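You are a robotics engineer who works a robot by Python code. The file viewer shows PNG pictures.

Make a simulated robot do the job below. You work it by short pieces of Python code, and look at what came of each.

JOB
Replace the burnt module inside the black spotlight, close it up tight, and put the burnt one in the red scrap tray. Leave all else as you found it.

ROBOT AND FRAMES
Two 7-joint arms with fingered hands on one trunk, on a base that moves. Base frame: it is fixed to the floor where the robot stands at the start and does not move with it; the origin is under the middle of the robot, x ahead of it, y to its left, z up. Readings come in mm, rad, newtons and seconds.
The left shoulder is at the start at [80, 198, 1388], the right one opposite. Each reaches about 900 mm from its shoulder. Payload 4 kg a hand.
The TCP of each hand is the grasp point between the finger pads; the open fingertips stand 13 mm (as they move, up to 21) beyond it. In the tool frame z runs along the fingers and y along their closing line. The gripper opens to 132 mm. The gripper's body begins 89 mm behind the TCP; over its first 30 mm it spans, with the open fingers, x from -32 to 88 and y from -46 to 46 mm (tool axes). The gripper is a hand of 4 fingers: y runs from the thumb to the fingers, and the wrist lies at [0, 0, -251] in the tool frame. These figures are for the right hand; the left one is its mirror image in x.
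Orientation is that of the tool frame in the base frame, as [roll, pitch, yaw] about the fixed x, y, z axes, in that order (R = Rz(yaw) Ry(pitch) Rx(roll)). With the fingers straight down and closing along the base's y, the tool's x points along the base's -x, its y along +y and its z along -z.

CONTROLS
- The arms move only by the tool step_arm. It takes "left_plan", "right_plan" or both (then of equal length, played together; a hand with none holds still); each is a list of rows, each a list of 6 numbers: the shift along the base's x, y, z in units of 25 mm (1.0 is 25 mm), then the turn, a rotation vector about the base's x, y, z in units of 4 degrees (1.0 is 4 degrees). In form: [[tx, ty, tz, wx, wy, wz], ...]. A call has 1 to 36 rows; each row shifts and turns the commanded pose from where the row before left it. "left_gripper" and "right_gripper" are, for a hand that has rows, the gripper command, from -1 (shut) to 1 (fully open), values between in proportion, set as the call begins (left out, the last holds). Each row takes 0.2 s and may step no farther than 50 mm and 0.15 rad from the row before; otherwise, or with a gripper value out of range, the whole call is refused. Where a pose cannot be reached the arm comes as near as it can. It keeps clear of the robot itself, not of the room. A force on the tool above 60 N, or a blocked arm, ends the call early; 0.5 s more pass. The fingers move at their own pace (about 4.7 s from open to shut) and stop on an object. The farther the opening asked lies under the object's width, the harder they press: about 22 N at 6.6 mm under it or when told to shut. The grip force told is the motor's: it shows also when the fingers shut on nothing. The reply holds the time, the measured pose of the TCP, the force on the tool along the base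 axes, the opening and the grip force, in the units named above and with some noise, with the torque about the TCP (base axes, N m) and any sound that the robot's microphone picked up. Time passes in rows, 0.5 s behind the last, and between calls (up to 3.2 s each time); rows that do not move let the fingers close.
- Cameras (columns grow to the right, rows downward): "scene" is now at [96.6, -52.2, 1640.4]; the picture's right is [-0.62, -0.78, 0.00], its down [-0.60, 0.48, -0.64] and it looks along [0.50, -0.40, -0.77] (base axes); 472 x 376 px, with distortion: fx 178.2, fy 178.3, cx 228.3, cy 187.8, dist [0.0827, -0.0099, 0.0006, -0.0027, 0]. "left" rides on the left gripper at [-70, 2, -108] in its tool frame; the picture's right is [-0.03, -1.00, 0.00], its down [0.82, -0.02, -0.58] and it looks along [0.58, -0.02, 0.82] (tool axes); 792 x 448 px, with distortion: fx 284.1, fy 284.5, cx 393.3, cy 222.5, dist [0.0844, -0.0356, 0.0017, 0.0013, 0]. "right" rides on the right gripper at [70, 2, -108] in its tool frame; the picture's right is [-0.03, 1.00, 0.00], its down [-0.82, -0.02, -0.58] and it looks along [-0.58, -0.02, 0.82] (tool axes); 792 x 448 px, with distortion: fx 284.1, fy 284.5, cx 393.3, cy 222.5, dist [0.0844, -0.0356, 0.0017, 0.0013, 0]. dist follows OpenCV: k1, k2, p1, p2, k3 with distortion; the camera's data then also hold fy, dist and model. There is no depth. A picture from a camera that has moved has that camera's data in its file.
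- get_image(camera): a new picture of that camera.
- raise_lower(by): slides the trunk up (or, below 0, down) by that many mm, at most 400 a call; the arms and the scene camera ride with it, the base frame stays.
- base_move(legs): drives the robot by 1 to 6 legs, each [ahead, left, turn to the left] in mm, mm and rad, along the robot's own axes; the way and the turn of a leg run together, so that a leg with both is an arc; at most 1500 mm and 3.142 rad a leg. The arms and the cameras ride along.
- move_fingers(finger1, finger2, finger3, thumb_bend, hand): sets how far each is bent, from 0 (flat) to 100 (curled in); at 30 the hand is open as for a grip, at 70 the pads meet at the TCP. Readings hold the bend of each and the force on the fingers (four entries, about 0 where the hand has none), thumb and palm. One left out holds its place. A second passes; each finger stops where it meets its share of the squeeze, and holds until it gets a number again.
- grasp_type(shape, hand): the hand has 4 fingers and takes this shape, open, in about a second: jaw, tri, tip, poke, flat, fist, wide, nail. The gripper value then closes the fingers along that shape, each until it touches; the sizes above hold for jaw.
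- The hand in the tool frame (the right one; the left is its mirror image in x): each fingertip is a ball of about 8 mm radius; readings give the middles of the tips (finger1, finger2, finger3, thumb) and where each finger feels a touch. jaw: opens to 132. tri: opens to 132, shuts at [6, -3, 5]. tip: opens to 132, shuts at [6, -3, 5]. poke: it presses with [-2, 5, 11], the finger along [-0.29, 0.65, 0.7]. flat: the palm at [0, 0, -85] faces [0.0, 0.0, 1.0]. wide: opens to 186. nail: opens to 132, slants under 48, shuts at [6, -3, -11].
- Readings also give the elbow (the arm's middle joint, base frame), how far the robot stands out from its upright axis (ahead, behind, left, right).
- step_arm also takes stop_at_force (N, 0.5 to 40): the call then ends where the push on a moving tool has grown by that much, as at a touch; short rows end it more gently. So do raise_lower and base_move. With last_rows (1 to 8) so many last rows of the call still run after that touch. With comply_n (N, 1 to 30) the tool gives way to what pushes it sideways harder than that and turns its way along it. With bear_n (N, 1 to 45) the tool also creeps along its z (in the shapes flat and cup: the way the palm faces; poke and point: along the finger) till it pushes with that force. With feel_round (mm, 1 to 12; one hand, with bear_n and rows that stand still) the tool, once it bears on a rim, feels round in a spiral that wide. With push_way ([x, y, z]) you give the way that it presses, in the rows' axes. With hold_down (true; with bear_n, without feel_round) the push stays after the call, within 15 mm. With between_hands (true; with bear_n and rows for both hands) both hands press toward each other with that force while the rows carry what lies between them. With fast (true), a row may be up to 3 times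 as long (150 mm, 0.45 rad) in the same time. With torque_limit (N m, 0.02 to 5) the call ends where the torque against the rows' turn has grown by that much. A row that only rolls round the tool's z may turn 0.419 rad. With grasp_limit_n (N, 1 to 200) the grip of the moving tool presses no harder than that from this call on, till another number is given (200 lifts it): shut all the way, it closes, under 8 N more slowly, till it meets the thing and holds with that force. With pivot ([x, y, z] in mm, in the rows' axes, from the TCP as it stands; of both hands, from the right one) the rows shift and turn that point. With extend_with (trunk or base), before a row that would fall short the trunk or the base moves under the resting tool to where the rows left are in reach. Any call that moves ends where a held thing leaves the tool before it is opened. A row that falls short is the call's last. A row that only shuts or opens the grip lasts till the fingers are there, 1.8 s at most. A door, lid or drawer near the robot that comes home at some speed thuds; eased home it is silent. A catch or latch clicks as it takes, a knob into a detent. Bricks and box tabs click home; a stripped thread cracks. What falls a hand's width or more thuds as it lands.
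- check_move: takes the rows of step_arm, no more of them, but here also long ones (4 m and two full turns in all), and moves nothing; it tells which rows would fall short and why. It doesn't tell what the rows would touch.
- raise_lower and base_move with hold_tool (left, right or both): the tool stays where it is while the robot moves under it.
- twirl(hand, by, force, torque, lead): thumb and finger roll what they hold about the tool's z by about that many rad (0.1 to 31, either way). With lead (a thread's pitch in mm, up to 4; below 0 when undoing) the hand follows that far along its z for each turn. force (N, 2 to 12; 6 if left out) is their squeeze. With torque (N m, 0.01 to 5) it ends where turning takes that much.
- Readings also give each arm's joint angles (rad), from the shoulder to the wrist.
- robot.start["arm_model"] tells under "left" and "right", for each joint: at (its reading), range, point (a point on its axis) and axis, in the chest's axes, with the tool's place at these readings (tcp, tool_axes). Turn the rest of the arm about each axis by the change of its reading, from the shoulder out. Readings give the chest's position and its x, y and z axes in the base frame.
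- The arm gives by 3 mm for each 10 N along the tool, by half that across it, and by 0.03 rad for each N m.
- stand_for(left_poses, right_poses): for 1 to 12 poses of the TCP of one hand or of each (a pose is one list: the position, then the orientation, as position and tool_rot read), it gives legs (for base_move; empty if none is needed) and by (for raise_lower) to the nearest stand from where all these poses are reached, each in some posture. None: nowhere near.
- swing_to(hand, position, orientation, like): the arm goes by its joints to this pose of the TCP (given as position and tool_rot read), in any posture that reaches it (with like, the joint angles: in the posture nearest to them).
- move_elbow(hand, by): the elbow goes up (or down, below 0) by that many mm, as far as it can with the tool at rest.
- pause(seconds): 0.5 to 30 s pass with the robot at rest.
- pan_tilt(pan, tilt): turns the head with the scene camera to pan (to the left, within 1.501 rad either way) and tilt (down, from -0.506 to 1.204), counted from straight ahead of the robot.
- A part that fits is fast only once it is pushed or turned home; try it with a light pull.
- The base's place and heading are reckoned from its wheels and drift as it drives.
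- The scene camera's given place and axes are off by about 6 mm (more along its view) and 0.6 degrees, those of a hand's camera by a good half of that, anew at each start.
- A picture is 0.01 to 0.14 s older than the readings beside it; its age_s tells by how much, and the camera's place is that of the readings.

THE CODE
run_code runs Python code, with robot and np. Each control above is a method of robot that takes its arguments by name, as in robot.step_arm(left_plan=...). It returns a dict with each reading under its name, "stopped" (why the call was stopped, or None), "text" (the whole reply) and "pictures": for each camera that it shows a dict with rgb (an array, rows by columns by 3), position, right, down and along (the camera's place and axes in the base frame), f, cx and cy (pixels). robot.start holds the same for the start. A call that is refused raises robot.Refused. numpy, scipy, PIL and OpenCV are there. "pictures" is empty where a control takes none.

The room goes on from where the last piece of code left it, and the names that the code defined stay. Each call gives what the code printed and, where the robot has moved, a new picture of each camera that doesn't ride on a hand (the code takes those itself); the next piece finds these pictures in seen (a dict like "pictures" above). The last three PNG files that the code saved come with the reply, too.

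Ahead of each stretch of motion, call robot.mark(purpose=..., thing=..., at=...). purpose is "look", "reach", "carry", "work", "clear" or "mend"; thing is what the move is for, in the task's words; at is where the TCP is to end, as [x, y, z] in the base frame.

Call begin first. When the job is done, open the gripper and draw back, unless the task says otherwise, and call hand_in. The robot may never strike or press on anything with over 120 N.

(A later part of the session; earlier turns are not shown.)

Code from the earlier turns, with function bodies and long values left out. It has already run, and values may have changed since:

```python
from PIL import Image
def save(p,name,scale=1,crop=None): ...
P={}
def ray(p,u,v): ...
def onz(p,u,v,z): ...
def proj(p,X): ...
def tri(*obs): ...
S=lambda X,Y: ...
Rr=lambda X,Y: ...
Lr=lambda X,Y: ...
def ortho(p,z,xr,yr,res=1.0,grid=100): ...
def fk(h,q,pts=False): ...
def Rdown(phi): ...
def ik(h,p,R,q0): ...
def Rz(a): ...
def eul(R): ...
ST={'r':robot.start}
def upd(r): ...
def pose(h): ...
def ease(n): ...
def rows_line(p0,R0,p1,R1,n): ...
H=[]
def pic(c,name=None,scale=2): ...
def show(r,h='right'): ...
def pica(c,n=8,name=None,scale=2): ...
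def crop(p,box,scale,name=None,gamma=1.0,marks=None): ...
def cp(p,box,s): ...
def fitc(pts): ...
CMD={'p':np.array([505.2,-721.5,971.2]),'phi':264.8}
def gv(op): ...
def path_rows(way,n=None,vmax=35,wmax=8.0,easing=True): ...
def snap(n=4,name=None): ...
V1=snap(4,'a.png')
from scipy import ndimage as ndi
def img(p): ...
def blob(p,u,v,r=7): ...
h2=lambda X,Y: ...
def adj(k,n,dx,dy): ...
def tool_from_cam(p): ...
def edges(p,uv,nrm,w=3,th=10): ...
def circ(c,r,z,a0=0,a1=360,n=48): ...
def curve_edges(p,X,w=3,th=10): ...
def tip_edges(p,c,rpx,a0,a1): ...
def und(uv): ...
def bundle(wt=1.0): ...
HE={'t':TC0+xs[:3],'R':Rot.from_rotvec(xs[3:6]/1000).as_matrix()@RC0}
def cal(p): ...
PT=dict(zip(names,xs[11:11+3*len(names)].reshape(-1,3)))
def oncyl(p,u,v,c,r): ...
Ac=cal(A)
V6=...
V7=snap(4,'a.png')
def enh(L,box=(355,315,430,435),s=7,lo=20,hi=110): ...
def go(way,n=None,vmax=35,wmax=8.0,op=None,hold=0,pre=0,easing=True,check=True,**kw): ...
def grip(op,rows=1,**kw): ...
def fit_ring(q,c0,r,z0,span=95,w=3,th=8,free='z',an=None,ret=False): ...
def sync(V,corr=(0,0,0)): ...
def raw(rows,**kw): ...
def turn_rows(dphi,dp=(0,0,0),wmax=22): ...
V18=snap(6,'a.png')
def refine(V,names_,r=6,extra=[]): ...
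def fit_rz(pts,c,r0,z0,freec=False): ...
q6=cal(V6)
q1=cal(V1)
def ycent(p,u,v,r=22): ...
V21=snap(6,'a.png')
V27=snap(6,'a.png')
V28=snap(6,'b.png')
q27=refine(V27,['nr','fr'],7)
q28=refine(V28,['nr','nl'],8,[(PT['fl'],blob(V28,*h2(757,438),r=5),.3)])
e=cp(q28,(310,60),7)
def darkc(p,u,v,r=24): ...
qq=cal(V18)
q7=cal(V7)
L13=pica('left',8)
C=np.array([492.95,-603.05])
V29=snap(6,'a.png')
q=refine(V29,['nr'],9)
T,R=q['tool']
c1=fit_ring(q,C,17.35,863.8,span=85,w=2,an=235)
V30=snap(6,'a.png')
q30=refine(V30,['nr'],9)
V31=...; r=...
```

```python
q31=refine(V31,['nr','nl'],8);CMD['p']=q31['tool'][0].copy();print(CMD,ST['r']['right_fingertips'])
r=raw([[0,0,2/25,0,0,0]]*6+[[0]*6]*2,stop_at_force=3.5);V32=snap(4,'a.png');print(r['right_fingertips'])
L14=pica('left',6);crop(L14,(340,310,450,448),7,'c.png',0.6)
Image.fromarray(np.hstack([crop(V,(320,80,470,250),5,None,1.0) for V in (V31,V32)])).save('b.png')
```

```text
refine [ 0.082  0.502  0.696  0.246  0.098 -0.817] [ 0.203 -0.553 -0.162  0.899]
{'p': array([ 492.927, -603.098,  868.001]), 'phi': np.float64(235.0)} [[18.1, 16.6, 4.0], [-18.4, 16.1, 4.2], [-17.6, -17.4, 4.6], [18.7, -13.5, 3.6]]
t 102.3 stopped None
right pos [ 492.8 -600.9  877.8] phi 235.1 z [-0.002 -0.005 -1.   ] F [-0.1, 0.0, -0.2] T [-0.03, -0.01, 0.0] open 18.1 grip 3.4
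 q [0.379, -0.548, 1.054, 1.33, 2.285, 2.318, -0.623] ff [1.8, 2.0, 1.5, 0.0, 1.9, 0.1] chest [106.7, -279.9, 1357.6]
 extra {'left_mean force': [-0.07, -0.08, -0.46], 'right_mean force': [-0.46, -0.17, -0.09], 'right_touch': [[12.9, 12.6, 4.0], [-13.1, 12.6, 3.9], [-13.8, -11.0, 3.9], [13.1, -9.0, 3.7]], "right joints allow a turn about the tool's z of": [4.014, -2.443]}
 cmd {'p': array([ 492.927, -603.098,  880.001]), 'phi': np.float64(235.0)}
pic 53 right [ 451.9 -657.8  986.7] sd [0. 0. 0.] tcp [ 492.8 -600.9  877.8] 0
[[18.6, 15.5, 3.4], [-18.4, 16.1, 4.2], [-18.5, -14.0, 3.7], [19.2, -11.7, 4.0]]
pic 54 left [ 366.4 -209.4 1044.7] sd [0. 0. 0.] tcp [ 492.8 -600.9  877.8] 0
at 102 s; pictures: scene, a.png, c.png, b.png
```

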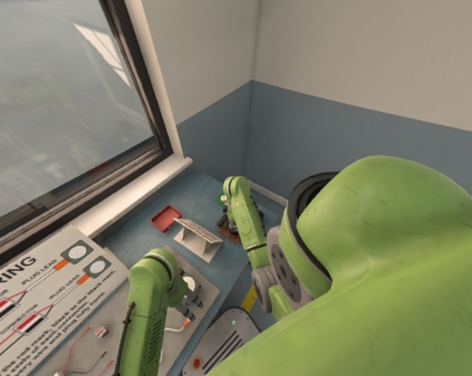

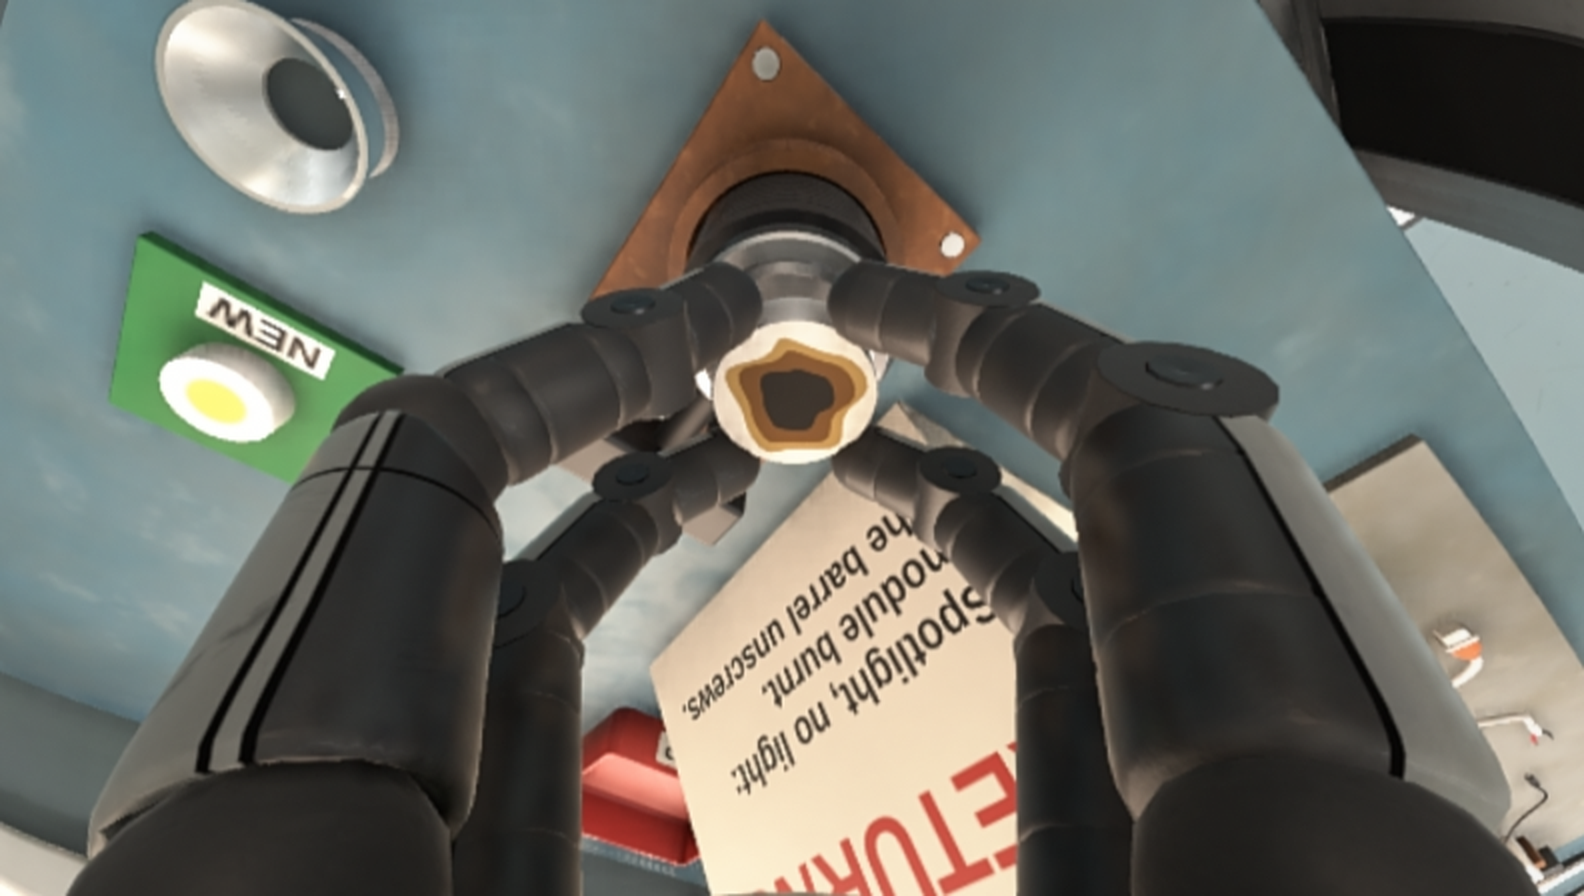

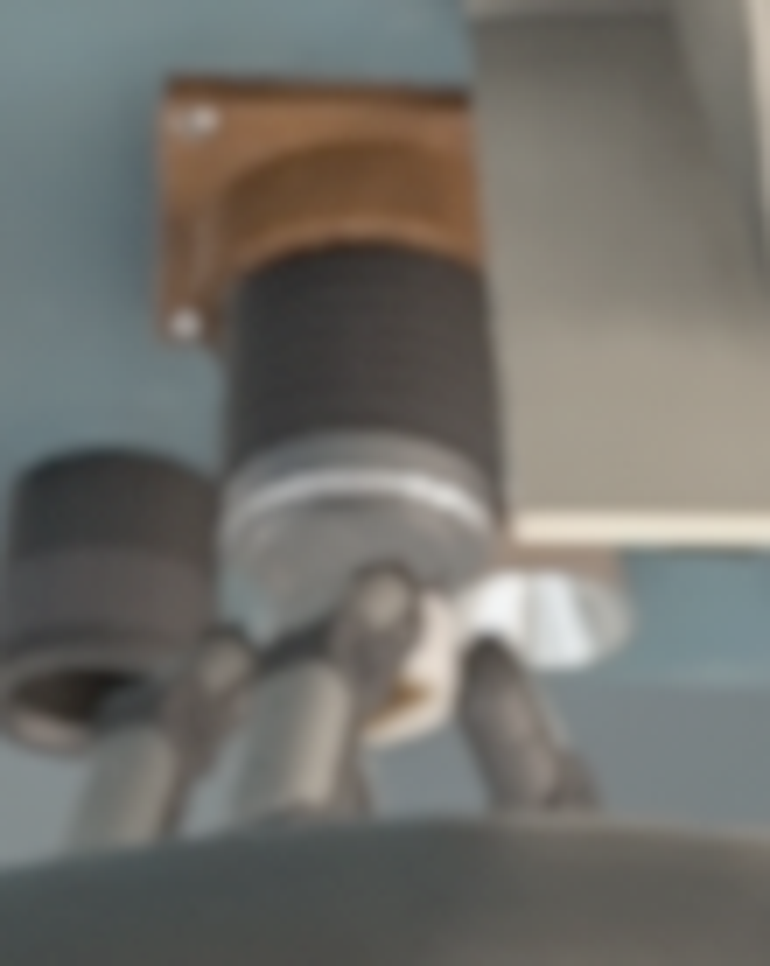

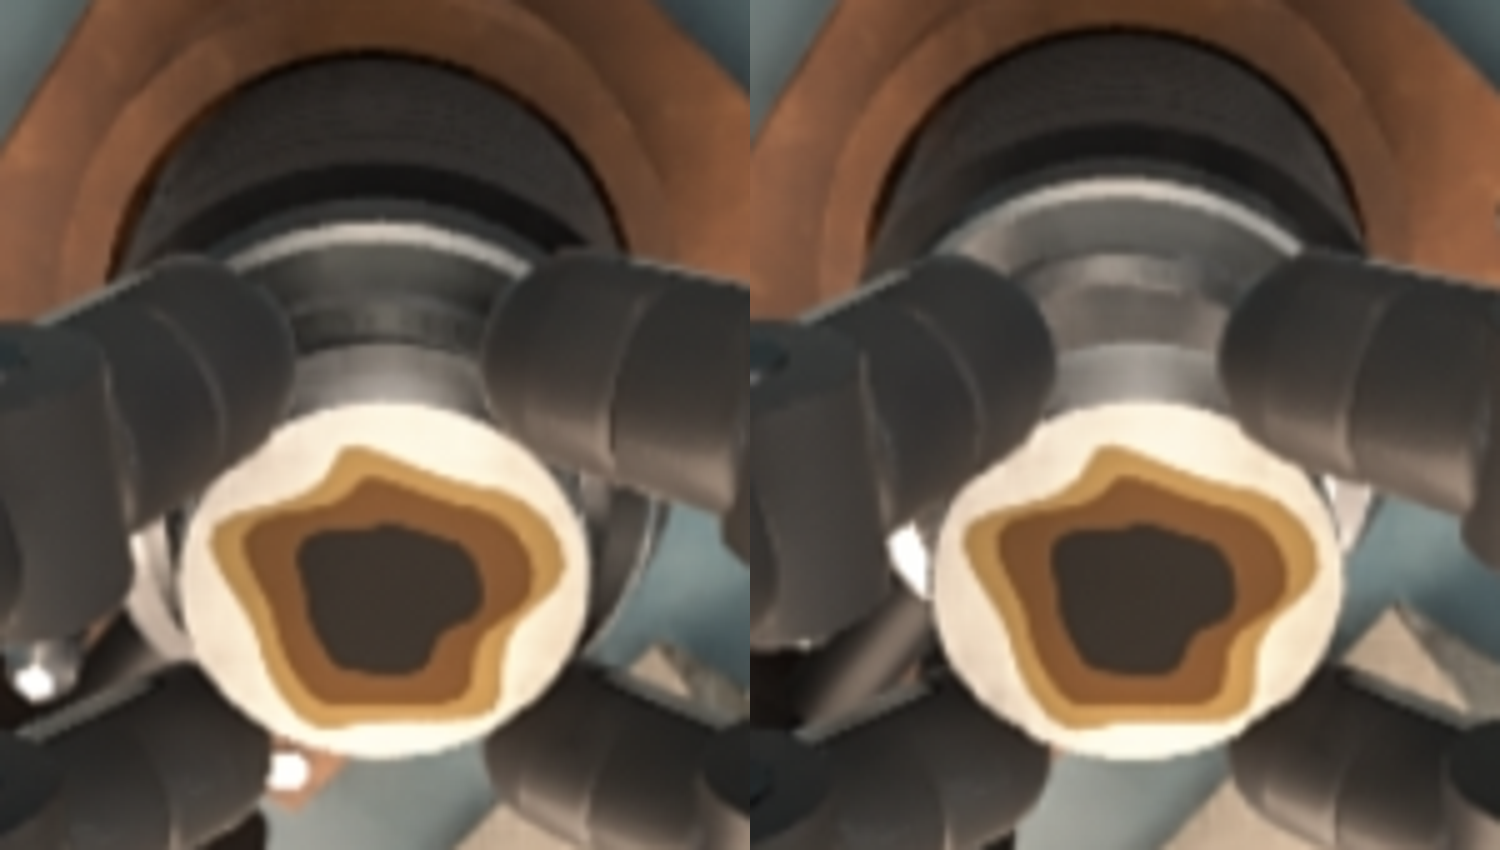

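```python
s3=lambda X,Y:(X/3-.5,Y/3-.5)
print('sill',tri((H[5],*s3(574,478)),(P['scene'],*s3(656,420)),(q1,*h2(768,862)),(qq,*h2(596,875))))
print('table back',onz(q1,*h2(765,757),781),onz(q1,*h2(1120,707),781))
Image.fromarray(np.hstack([crop(q27,(305,330,415,430),7,None,0.8),crop(cal(V7),(430,335,540,435),7,None,.8)])).save('a.png')
Image.fromarray(np.hstack([ortho(p,813,(640,880),(-500,-260),.5,50) for p in (q27,cal(H[0]),H[5])])).save('b.png')
# finger outline in the tool frame, on the plane x=18.2
def tool_pt(u,v,x):
    d=HE['R']@und([(u,v)])[0];return HE['t']+d*(x-HE['t'][0])/d[0]
for V,ps in (('held',[(633,304),(988,287),(1183,370)]),('36',[(563,309),(1043,286),(1240,375)])):
    print(V,[tool_pt(*h2(*x),27).round(1) for x in ps])
print([tool_pt(*h2(*x),18.2).round(1) for x in [(640,266),(510,328),(440,350),(370,382)]])
```

```text
sill (array([1005.042, -679.073,  861.119]), [3.6, 2.1, 0.2, 2.1])
table back [ 998.865 -683.736  781.   ] [ 915.185 -377.409  781.   ]
held [array([ 27. , -23.6, -14.3]), array([ 27. ,  31.8, -11.6]), array([ 27. ,  45.4, -40. ])]
36 [array([ 27. , -33.8, -15.8]), array([ 27. ,  39.9, -12.1]), array([ 27. ,  50.6, -41.6])]
[array([ 18.2, -33.6,  31.6]), array([ 18.2, -49.9,  -2.1]), array([ 18.2, -58. , -10.7]), array([ 18.2, -63.1, -21.5])]
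at 102 s; pictures: a.png, b.png
```

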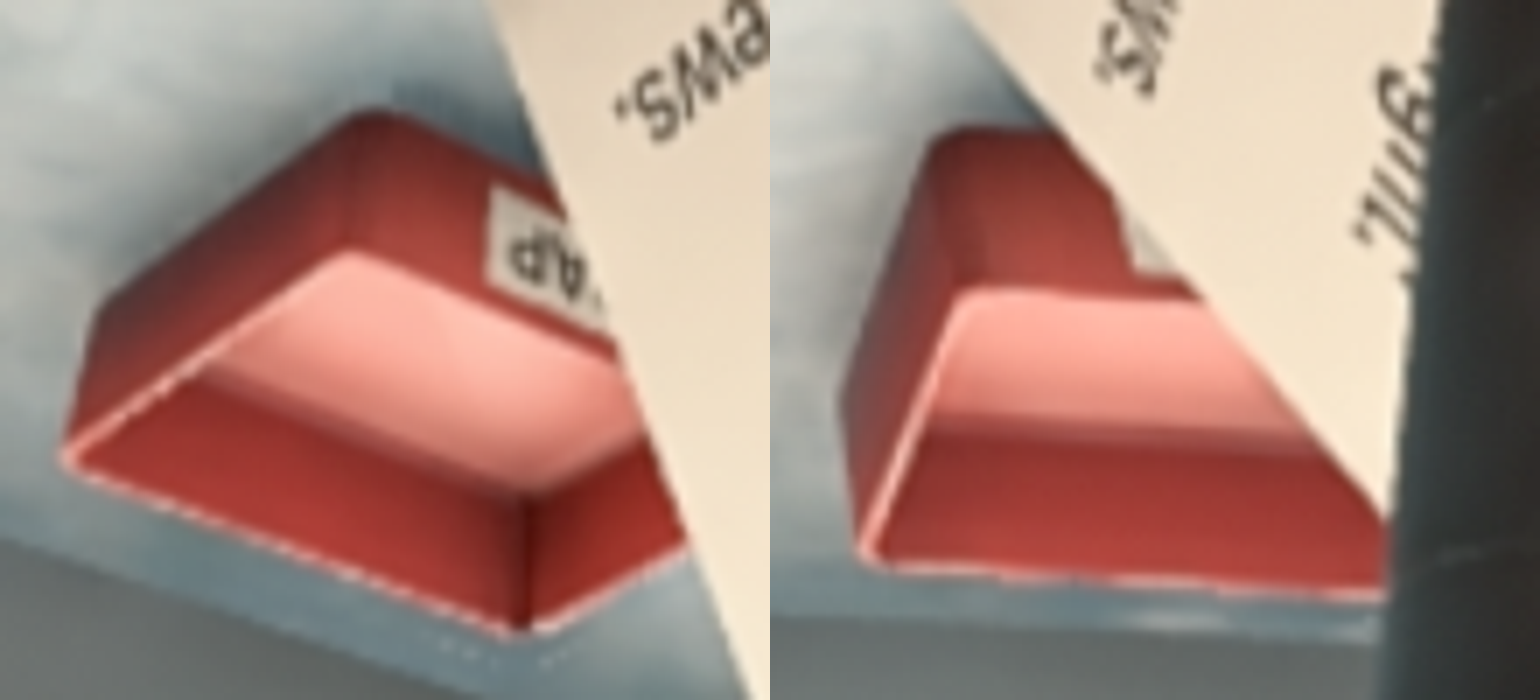

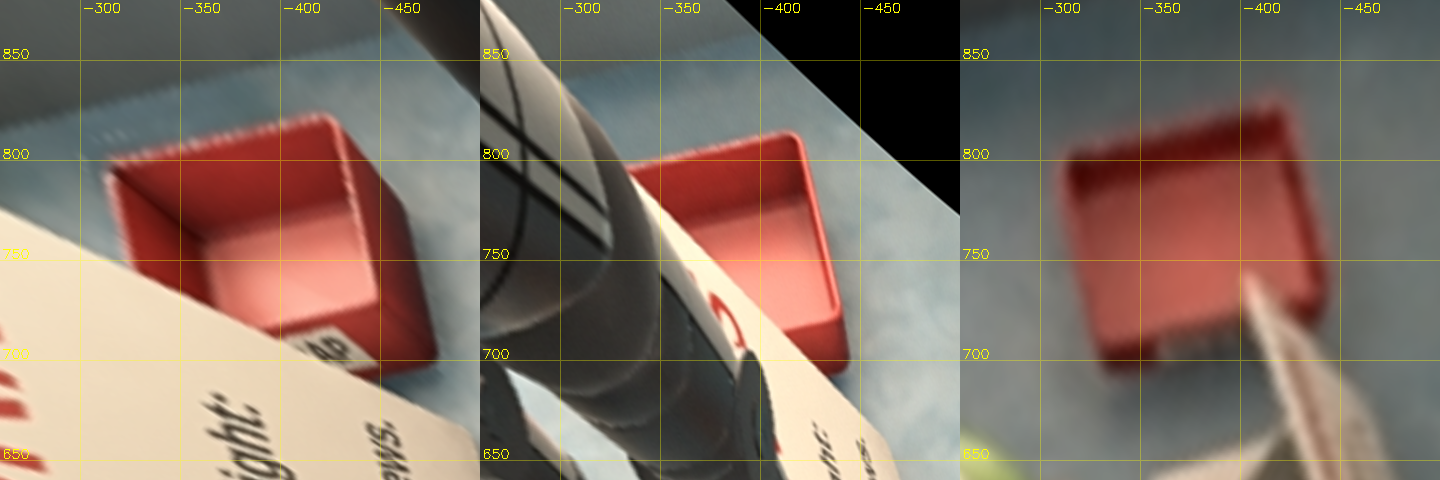

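```python
robot.mark(purpose='carry',thing='burnt module',at=[763,-381,798])
r=go([(505,-608,892,240),(528,-622,900,252)],vmax=15);V33=snap(6);print(r['right_finger forces'])
crop(V33,(340,60,560,260),6,'a.png',1.0)
r=go([(600,-600,905,280),(700,-535,902,320),(768,-445,888,358),(763,-381,850,374)],vmax=30);V34=snap(4,'b.png')
q=cal(V34);Image.fromarray(ortho(q,813,(660,870),(-490,-270),.3,50)).save('c.png');print(q['tool'][0])
```

```text
rows 4
t 103.5 stopped None
right pos [ 529.1 -620.3  896.1] phi 252.2 z [-0.002  0.001 -1.   ] F [0.2, -0.3, 0.1] T [-0.01, 0.01, -0.03] open 18.1 grip 4.1
 q [0.394, -0.421, 1.122, 1.147, 2.267, 2.349, -0.956] ff [1.8, 2.0, 1.7, 0.0, 2.1, 0.0] chest [107.1, -283.8, 1356.4]
 extra {'right_touch': [[13.0, 11.5, 4.4], [-12.5, 13.1, 4.1], [-12.5, -10.6, 3.4], [13.3, -8.9, 3.8]], "right joints allow a turn about the tool's z of": [4.363, -2.269]}
 meas-cmd [ 1.1  1.7 -3.9] 0.23
pic 55 right [ 506.3 -687.8 1003.9] sd [0. 0. 0.] tcp [ 529.1 -620.3  896.1] 0
[1.8, 2.0, 1.7, 0.0, 2.1, 0.0]
rows 21
t 108.3 stopped None
right pos [ 765.  -378.1  847.1] phi 14.2 z [-0.002  0.004 -1.   ] F [0.2, 0.6, 0.3] T [-0.05, 0.01, -0.01] open 17.8 grip 4.4
 q [-0.169, 0.899, 0.171, 0.283, 2.663, 1.616, -2.129] ff [2.0, 2.9, 1.9, 0.1, 2.5, 0.0] chest [108.7, -282.6, 1354.6]
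 extra {'right_touch': [[12.9, 11.1, 3.6], [-12.6, 13.2, 4.8], [-13.2, -11.1, 4.3], [13.9, -7.9, 3.9]], "right joints allow a turn about the tool's z of": [5.061, -0.873]}
 meas-cmd [ 2.   2.9 -2.9] 0.15
pic 56 right [ 834.7 -363.5  955.7] sd [0. 0. 0.] tcp [ 765.  -378.1  847.1] 0
[ 766.221 -378.262  847.611]
at 108 s; pictures: scene, a.png, b.png, c.png
```

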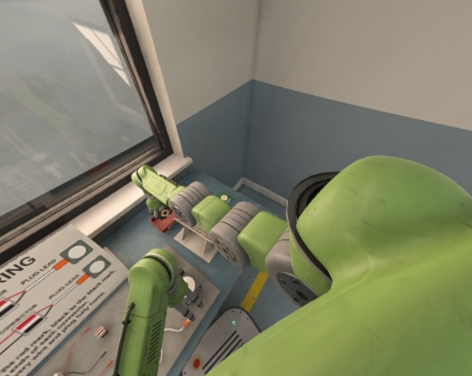

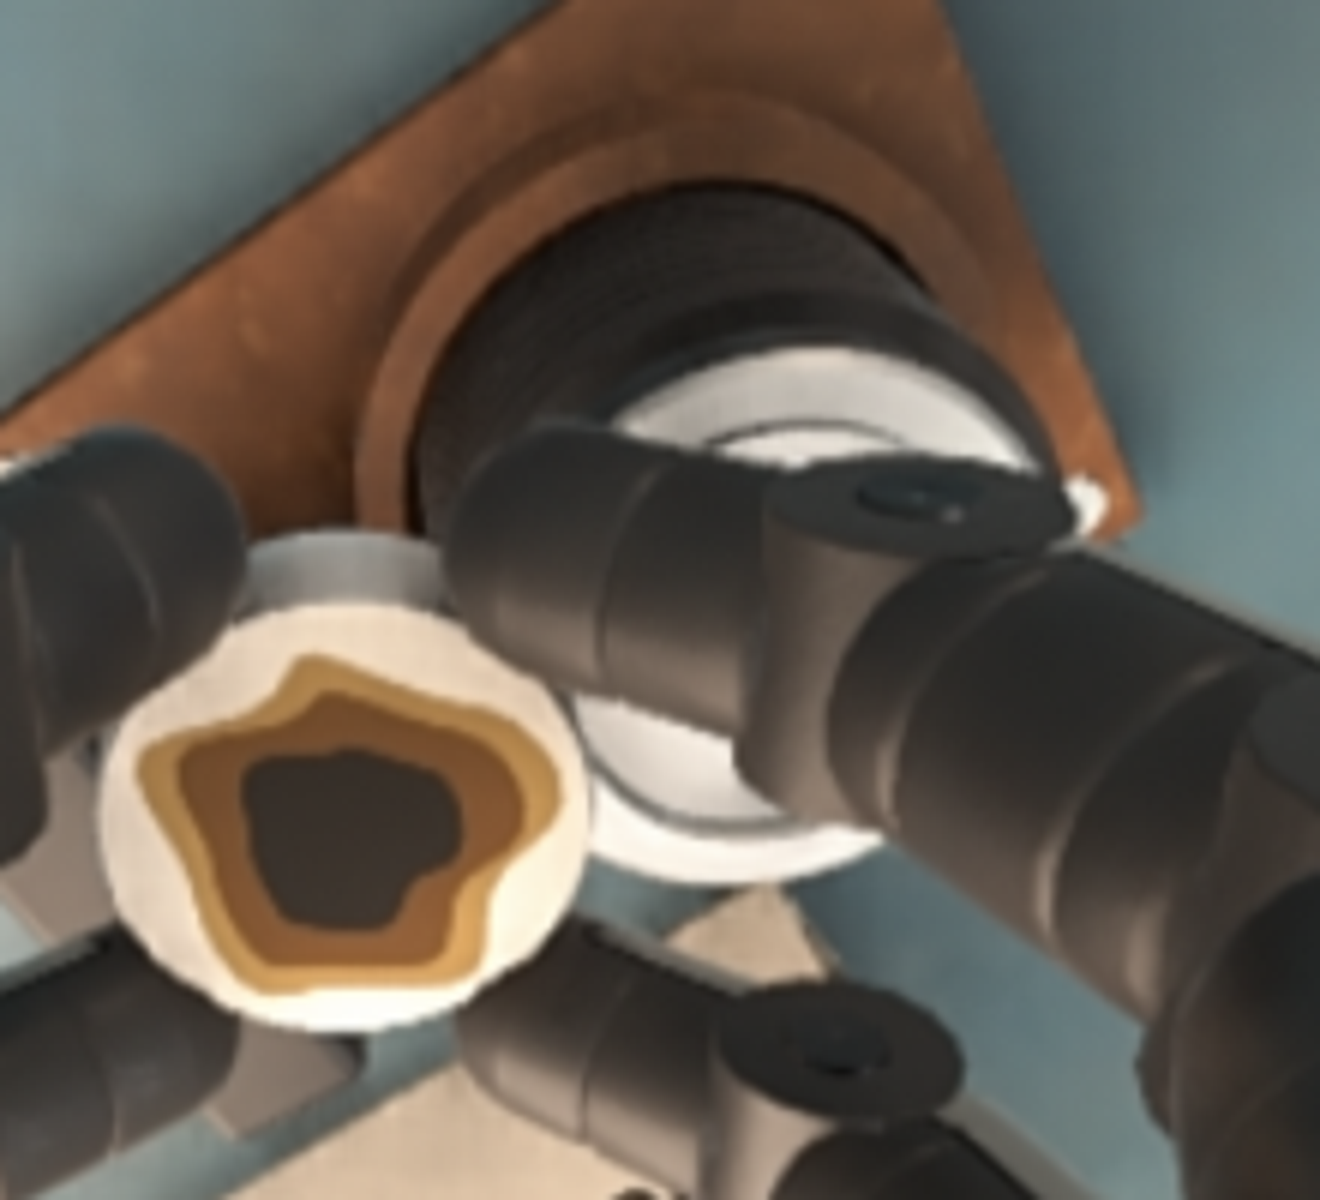

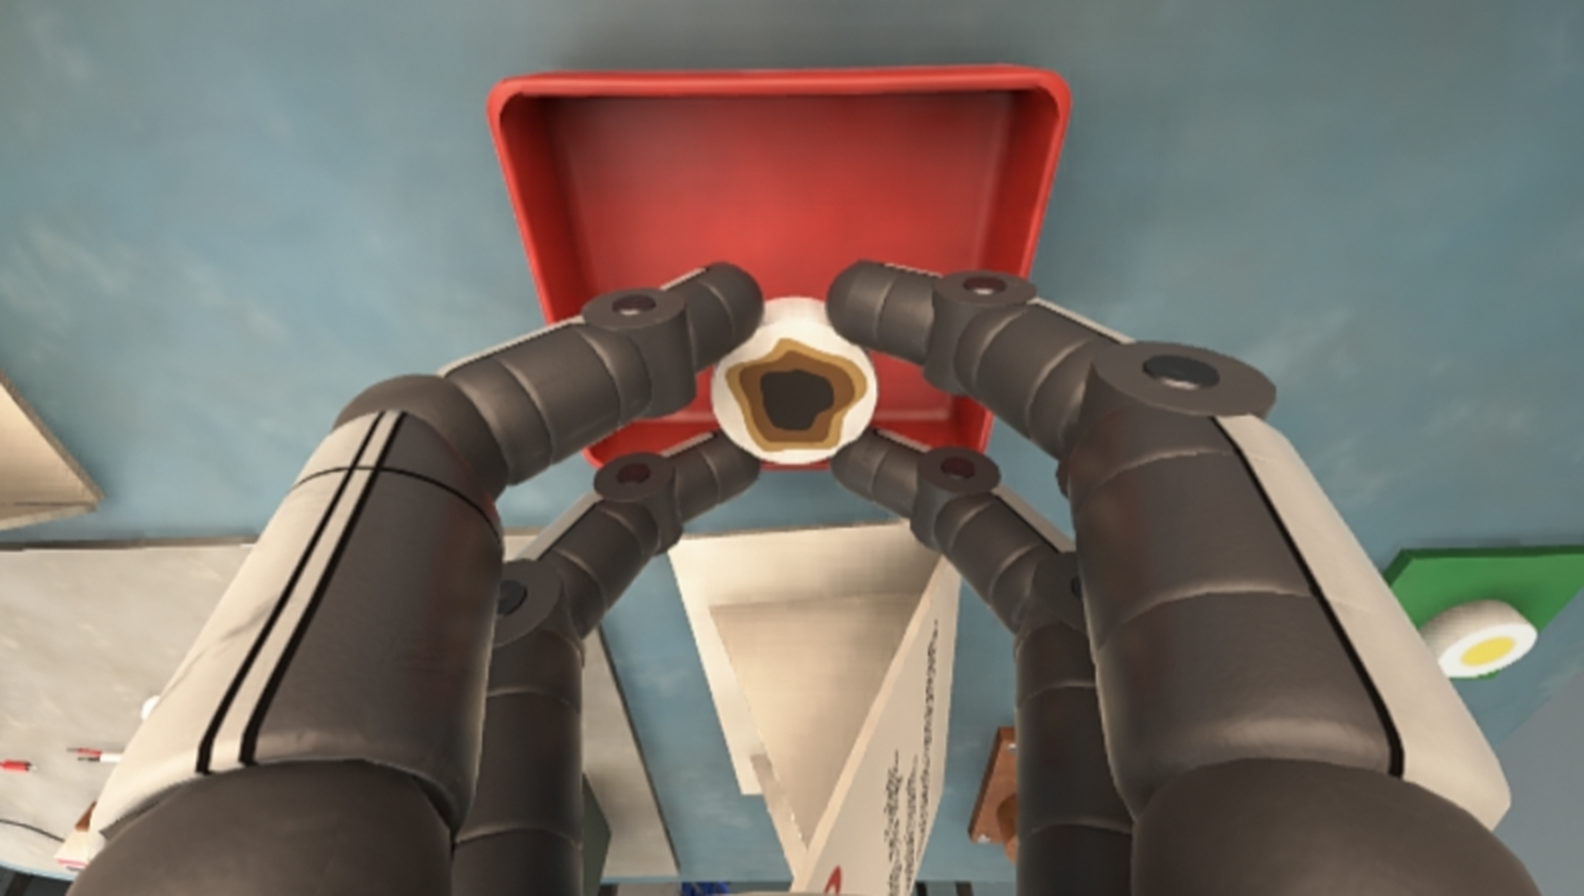

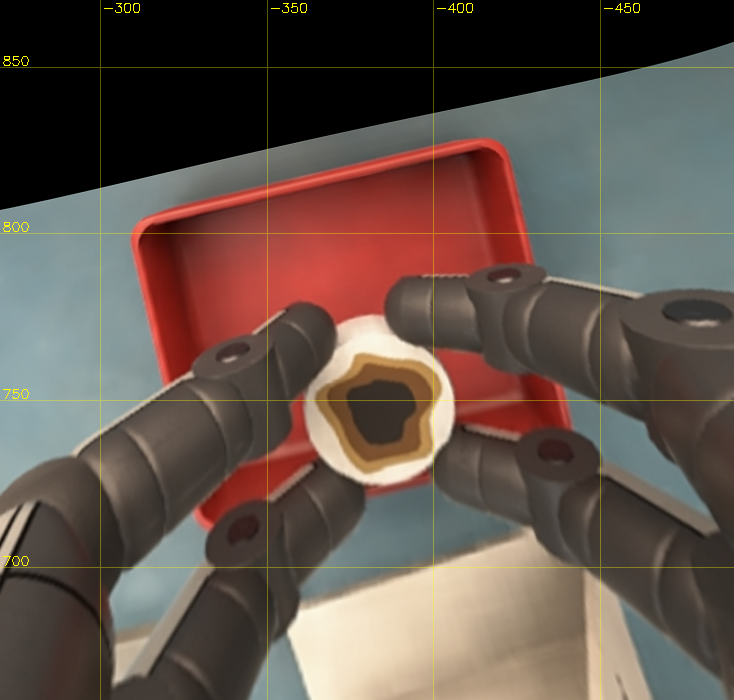

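```python
CMD['p']=np.array([765.8,-378.2,847.5])
r=go([(767.5,-376,803,374)],vmax=14)
r=raw([[0,0,-1/25,0,0,0]]*9,stop_at_force=1.5);V35=snap(4,'a.png');print(cal(V35)['tool'][0])
```

```text
Traceback (most recent call last):
  File "code50", line 3, in <module>
    r=go([(767.5,-376,803,374)],vmax=14)
  File "code25", line 6, in go
    if not t.startswith('every row'): raise Exception(t)
                                      ^^^^^^^^^^^^^^^^^^
Exception: right hand would fall short: row 2, 3, 4 (row 2: the arm is stretched; short by 7.0 mm and 0.0 rad; the last pose is in reach with the trunk moved by -50.0 mm; with extend_with the robot looks for a place from which the rows are in reach)
right fingertips at the last pose, as now bent (base frame): [[785.0, -388.0, 799.0], [751.0, -397.0, 799.0], [743.0, -367.0, 799.0], [780.0, -361.0, 799.0]]
at 108 s; pictures: scene
```

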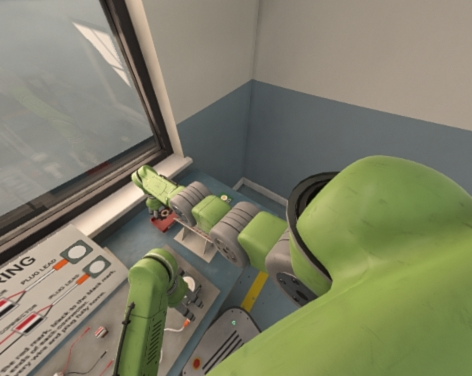

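```python
X,err=tri((cal(H[0]),*h2(783,442)),(H[4],*h2(862,335)),(H[1],*h2(835,670)));print('test lamp top',X,err,ST['r']['left_position'])
assert X[2]<855
r=upd(robot.raise_lower(by=-46));show(r);CMD['p'][2]-=46
t=robot.check_move(right_plan=[[0,0,-1/25,0,0,0]]*8)['text'];print(t)
V35=snap(4,'a.png');print(cal(V35)['tool'][0])
```

```text
test lamp top [ 422.471 -293.315  828.883] [3.7, 3.4, 1.2] [389.0, -274.5, 936.0]
t 109.5 stopped None
right pos [ 764.1 -378.4  801.4] phi 14.2 z [-0.002  0.004 -1.   ] F [-0.3, -0.5, -0.6] T [0.01, 0.0, -0.02] open 17.8 grip 4.1
 q [-0.169, 0.895, 0.173, 0.286, 2.662, 1.618, -2.131] ff [2.0, 3.0, 1.8, 0.0, 2.5, 0.0] chest [107.9, -281.7, 1309.4]
 extra {'right_touch': [[13.1, 11.1, 3.4], [-13.2, 13.4, 3.2], [-13.8, -11.1, 3.7], [13.9, -8.6, 4.4]]}
every row is in reach
right fingertips at the last pose, as now bent (base frame): [[785.0, -389.0, 790.0], [750.0, -399.0, 790.0], [743.0, -369.0, 790.0], [779.0, -363.0, 789.0]]
pic 57 right [ 833.7 -364.2  909.3] sd [0. 0. 0.] tcp [ 764.1 -378.4  801.4] 0
[ 765.241 -379.053  801.21 ]
at 109 s; pictures: scene, a.png
```

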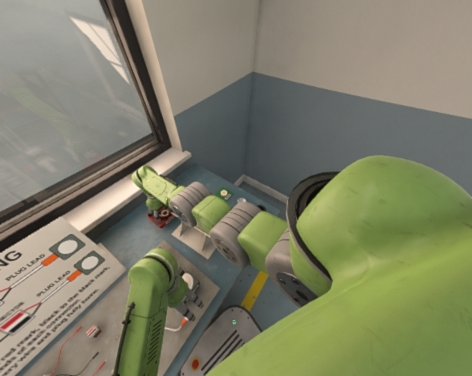

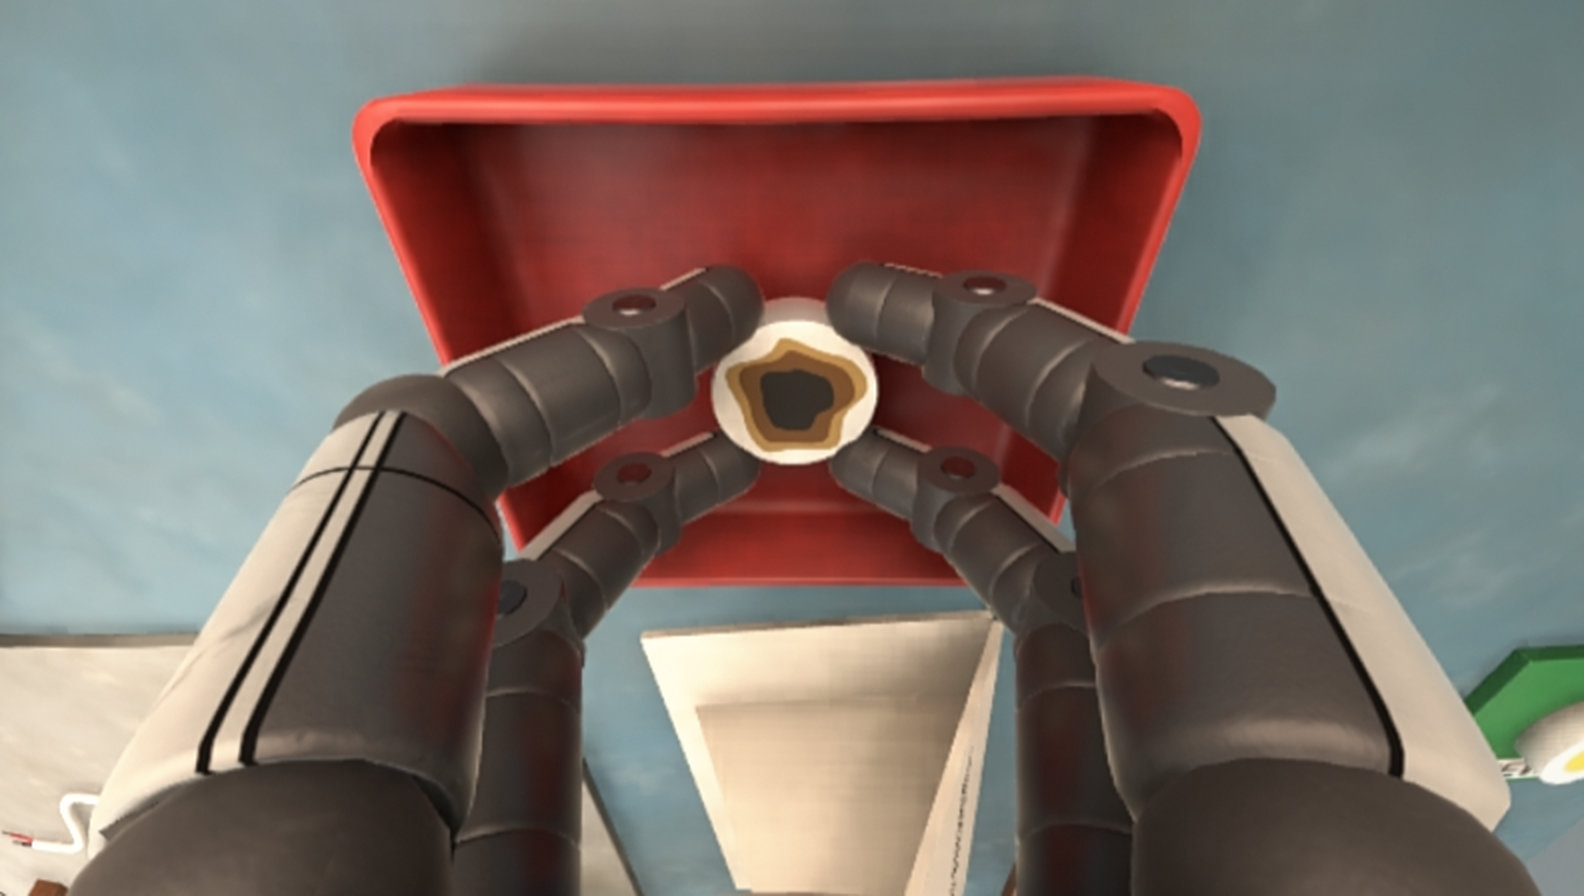

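```python
r=raw([[0,0,-1/25,0,0,0]]*8,stop_at_force=1.5)
robot.mark(purpose='clear',thing='burnt module',at=[765,-378.5,840])
r=grip(32)
r=upd(robot.raise_lower(by=43));show(r);V36=snap(4,'a.png');sync(V36);print(CMD)
```

```text
t 111.2 stopped stopped in row 6 (right hand): the force on the tool changed by as much as was asked; the commanded pose now lies on the row's line, as far along as the tool got
right pos [ 766.5 -377.6  796.7] phi 14.2 z [-0.002  0.004 -1.   ] F [-0.5, -0.2, 0.3] T [-0.01, -0.01, -0.02] open 18.1 grip 4.3
 q [-0.169, 0.944, 0.106, 0.279, 2.676, 1.585, -2.117] ff [2.4, 3.3, 2.4, 0.1, 4.0, 0.0] chest [108.2, -281.7, 1309.4]
 extra {'right_touch': [[12.8, 11.6, 3.3], [-13.0, 12.6, 3.7], [-13.9, -10.9, 4.2], [12.9, -8.8, 4.6]], "right joints allow a turn about the tool's z of": [5.061, -0.873], 'stopped in row 6 (right hand)': "the force on the tool changed by as much as was asked; the commanded pose now lies on the row's line, as far along as the tool got"}
 cmd {'p': array([ 765.8, -378.2,  801.5]), 'phi': np.float64(374.0)}
t 112.7 stopped None
right pos [ 766.1 -378.2  798.9] phi 14.2 z [-0.002  0.004 -1.   ] F [-0.7, -0.3, 1.9] T [-0.09, 0.02, -0.03] open 32.1 grip 0.0
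 q [-0.169, 0.946, 0.106, 0.279, 2.674, 1.587, -2.119] ff [1.3, 1.1, 0.0, 0.0, 0.0, 0.1] chest [107.8, -281.7, 1309.4]
 extra {'left_mean force': [-0.23, -0.01, -0.11], 'right_mean force': [0.28, 0.05, 1.0], 'right_touch': [[19.1, 22.0, 14.0], [-18.5, 25.2, 13.8], None, None], "right joints allow a turn about the tool's z of": [5.061, -0.873]}
t 113.8 stopped None
right pos [ 765.8 -379.3  839.6] phi 14.2 z [-0.002  0.004 -1.   ] F [-0.4, -0.7, -0.9] T [-0.03, -0.01, 0.03] open 32.0 grip 0.0
 q [-0.169, 0.934, 0.12, 0.278, 2.676, 1.587, -2.117] ff [0.0, 0.1, 0.1, 0.0, 0.0, 0.0] chest [108.8, -281.4, 1352.6]
pic 58 right [ 834.6 -365.1  949.7] sd [0. 0. 0.] tcp [ 765.8 -379.3  839.6] 0
{'p': array([ 765.788, -379.736,  841.805]), 'phi': np.float64(374.0)}
at 114 s; pictures: scene, a.png
```

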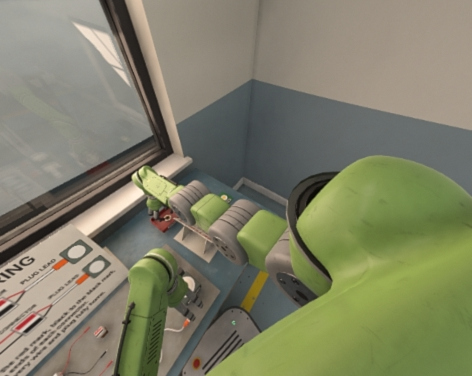

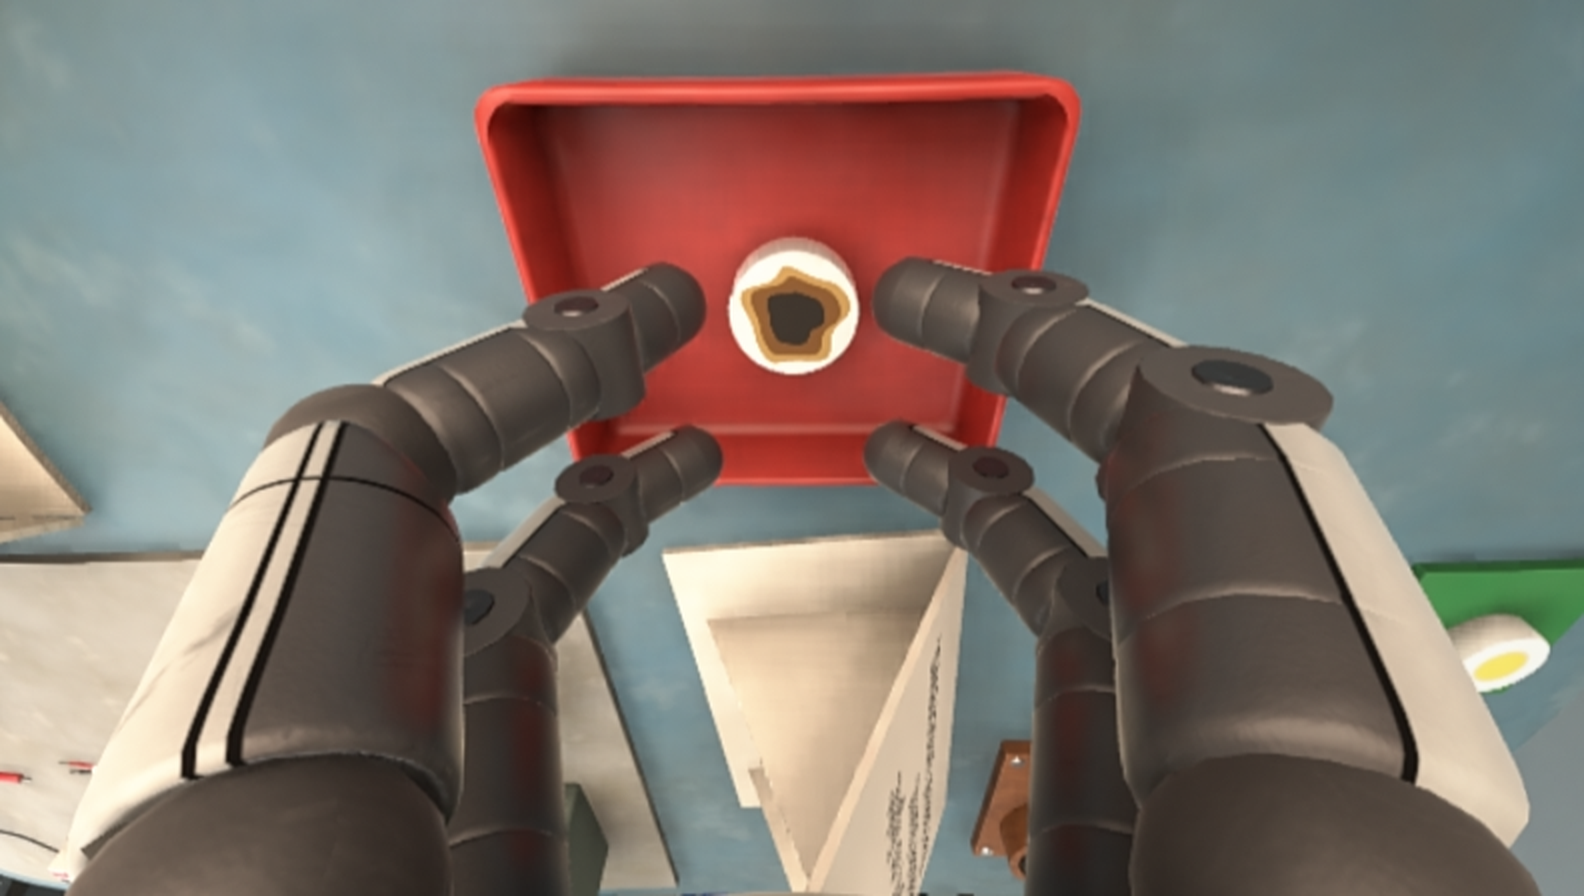

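```python
CMD['p']=np.array([765.8,-379.5,841.])
NM=np.array([684.1,-683.3])
robot.mark(purpose='reach',thing='new module',at=[684.1,-683.3,800])
r=go([(765,-440,850,362),(735,-570,852,336),(690,-670,838,316),(NM[0],NM[1],822,314)],vmax=32,op=36);V37=snap(6,'a.png')
q=cal(V37);T,R=q['tool'];print(T)
print(fit_ring(q,NM,17.1,798,span=178,w=4),fit_ring(q,NM,17.1,798,span=100,w=4),fit_ring(q,NM,17.1,798,span=100,w=4,free='r'))
print(tri((q,*ycent(V37,*proj(q,[NM[0],NM[1],798])[0],r=30)),(q6,*ycent(V6,*h2(1508,181))),(q1,*ycent(V1,*h2(740,526))),(cal(V34),*ycent(V34,*h2(1486,650)))))
crop(q,(270,30,520,270),5,'b.png',1.3,[circ(NM,17.1,798),np.array(list(PT.values()))])
```

```text
rows 13
t 116.9 stopped None
right pos [ 682.8 -683.9  822. ] phi 314.0 z [-0.002  0.008 -1.   ] F [0.3, -0.1, -0.2] T [0.04, -0.03, -0.01] open 36.4 grip 0.1
 q [0.393, 0.504, 0.38, 0.641, 2.56, 1.85, -1.747] ff [0.0, 0.0, 0.0, 0.0, 0.0, 0.0] chest [107.0, -283.7, 1351.5]
 extra {"right joints allow a turn about the tool's z of": [4.712, -1.222]}
 meas-cmd [-1.3 -0.6  0. ] -0.01
pic 59 right [ 732.2 -736.2  931.4] sd [0. 0. 0.] tcp [ 682.8 -683.9  822. ] 0
[ 684.7   -683.806  823.747]
(array([ 685.764, -682.826,  798.611]), 58, 0.08) (array([ 685.894, -682.867,  798.728]), 58, 0.08) (array([ 685.658, -682.592,   17.195]), 58, 0.09)
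(array([ 684.752, -683.208,  797.891]), [1.1, 0.7, 0.5, 0.6])
at 117 s; pictures: scene, a.png, b.png
```

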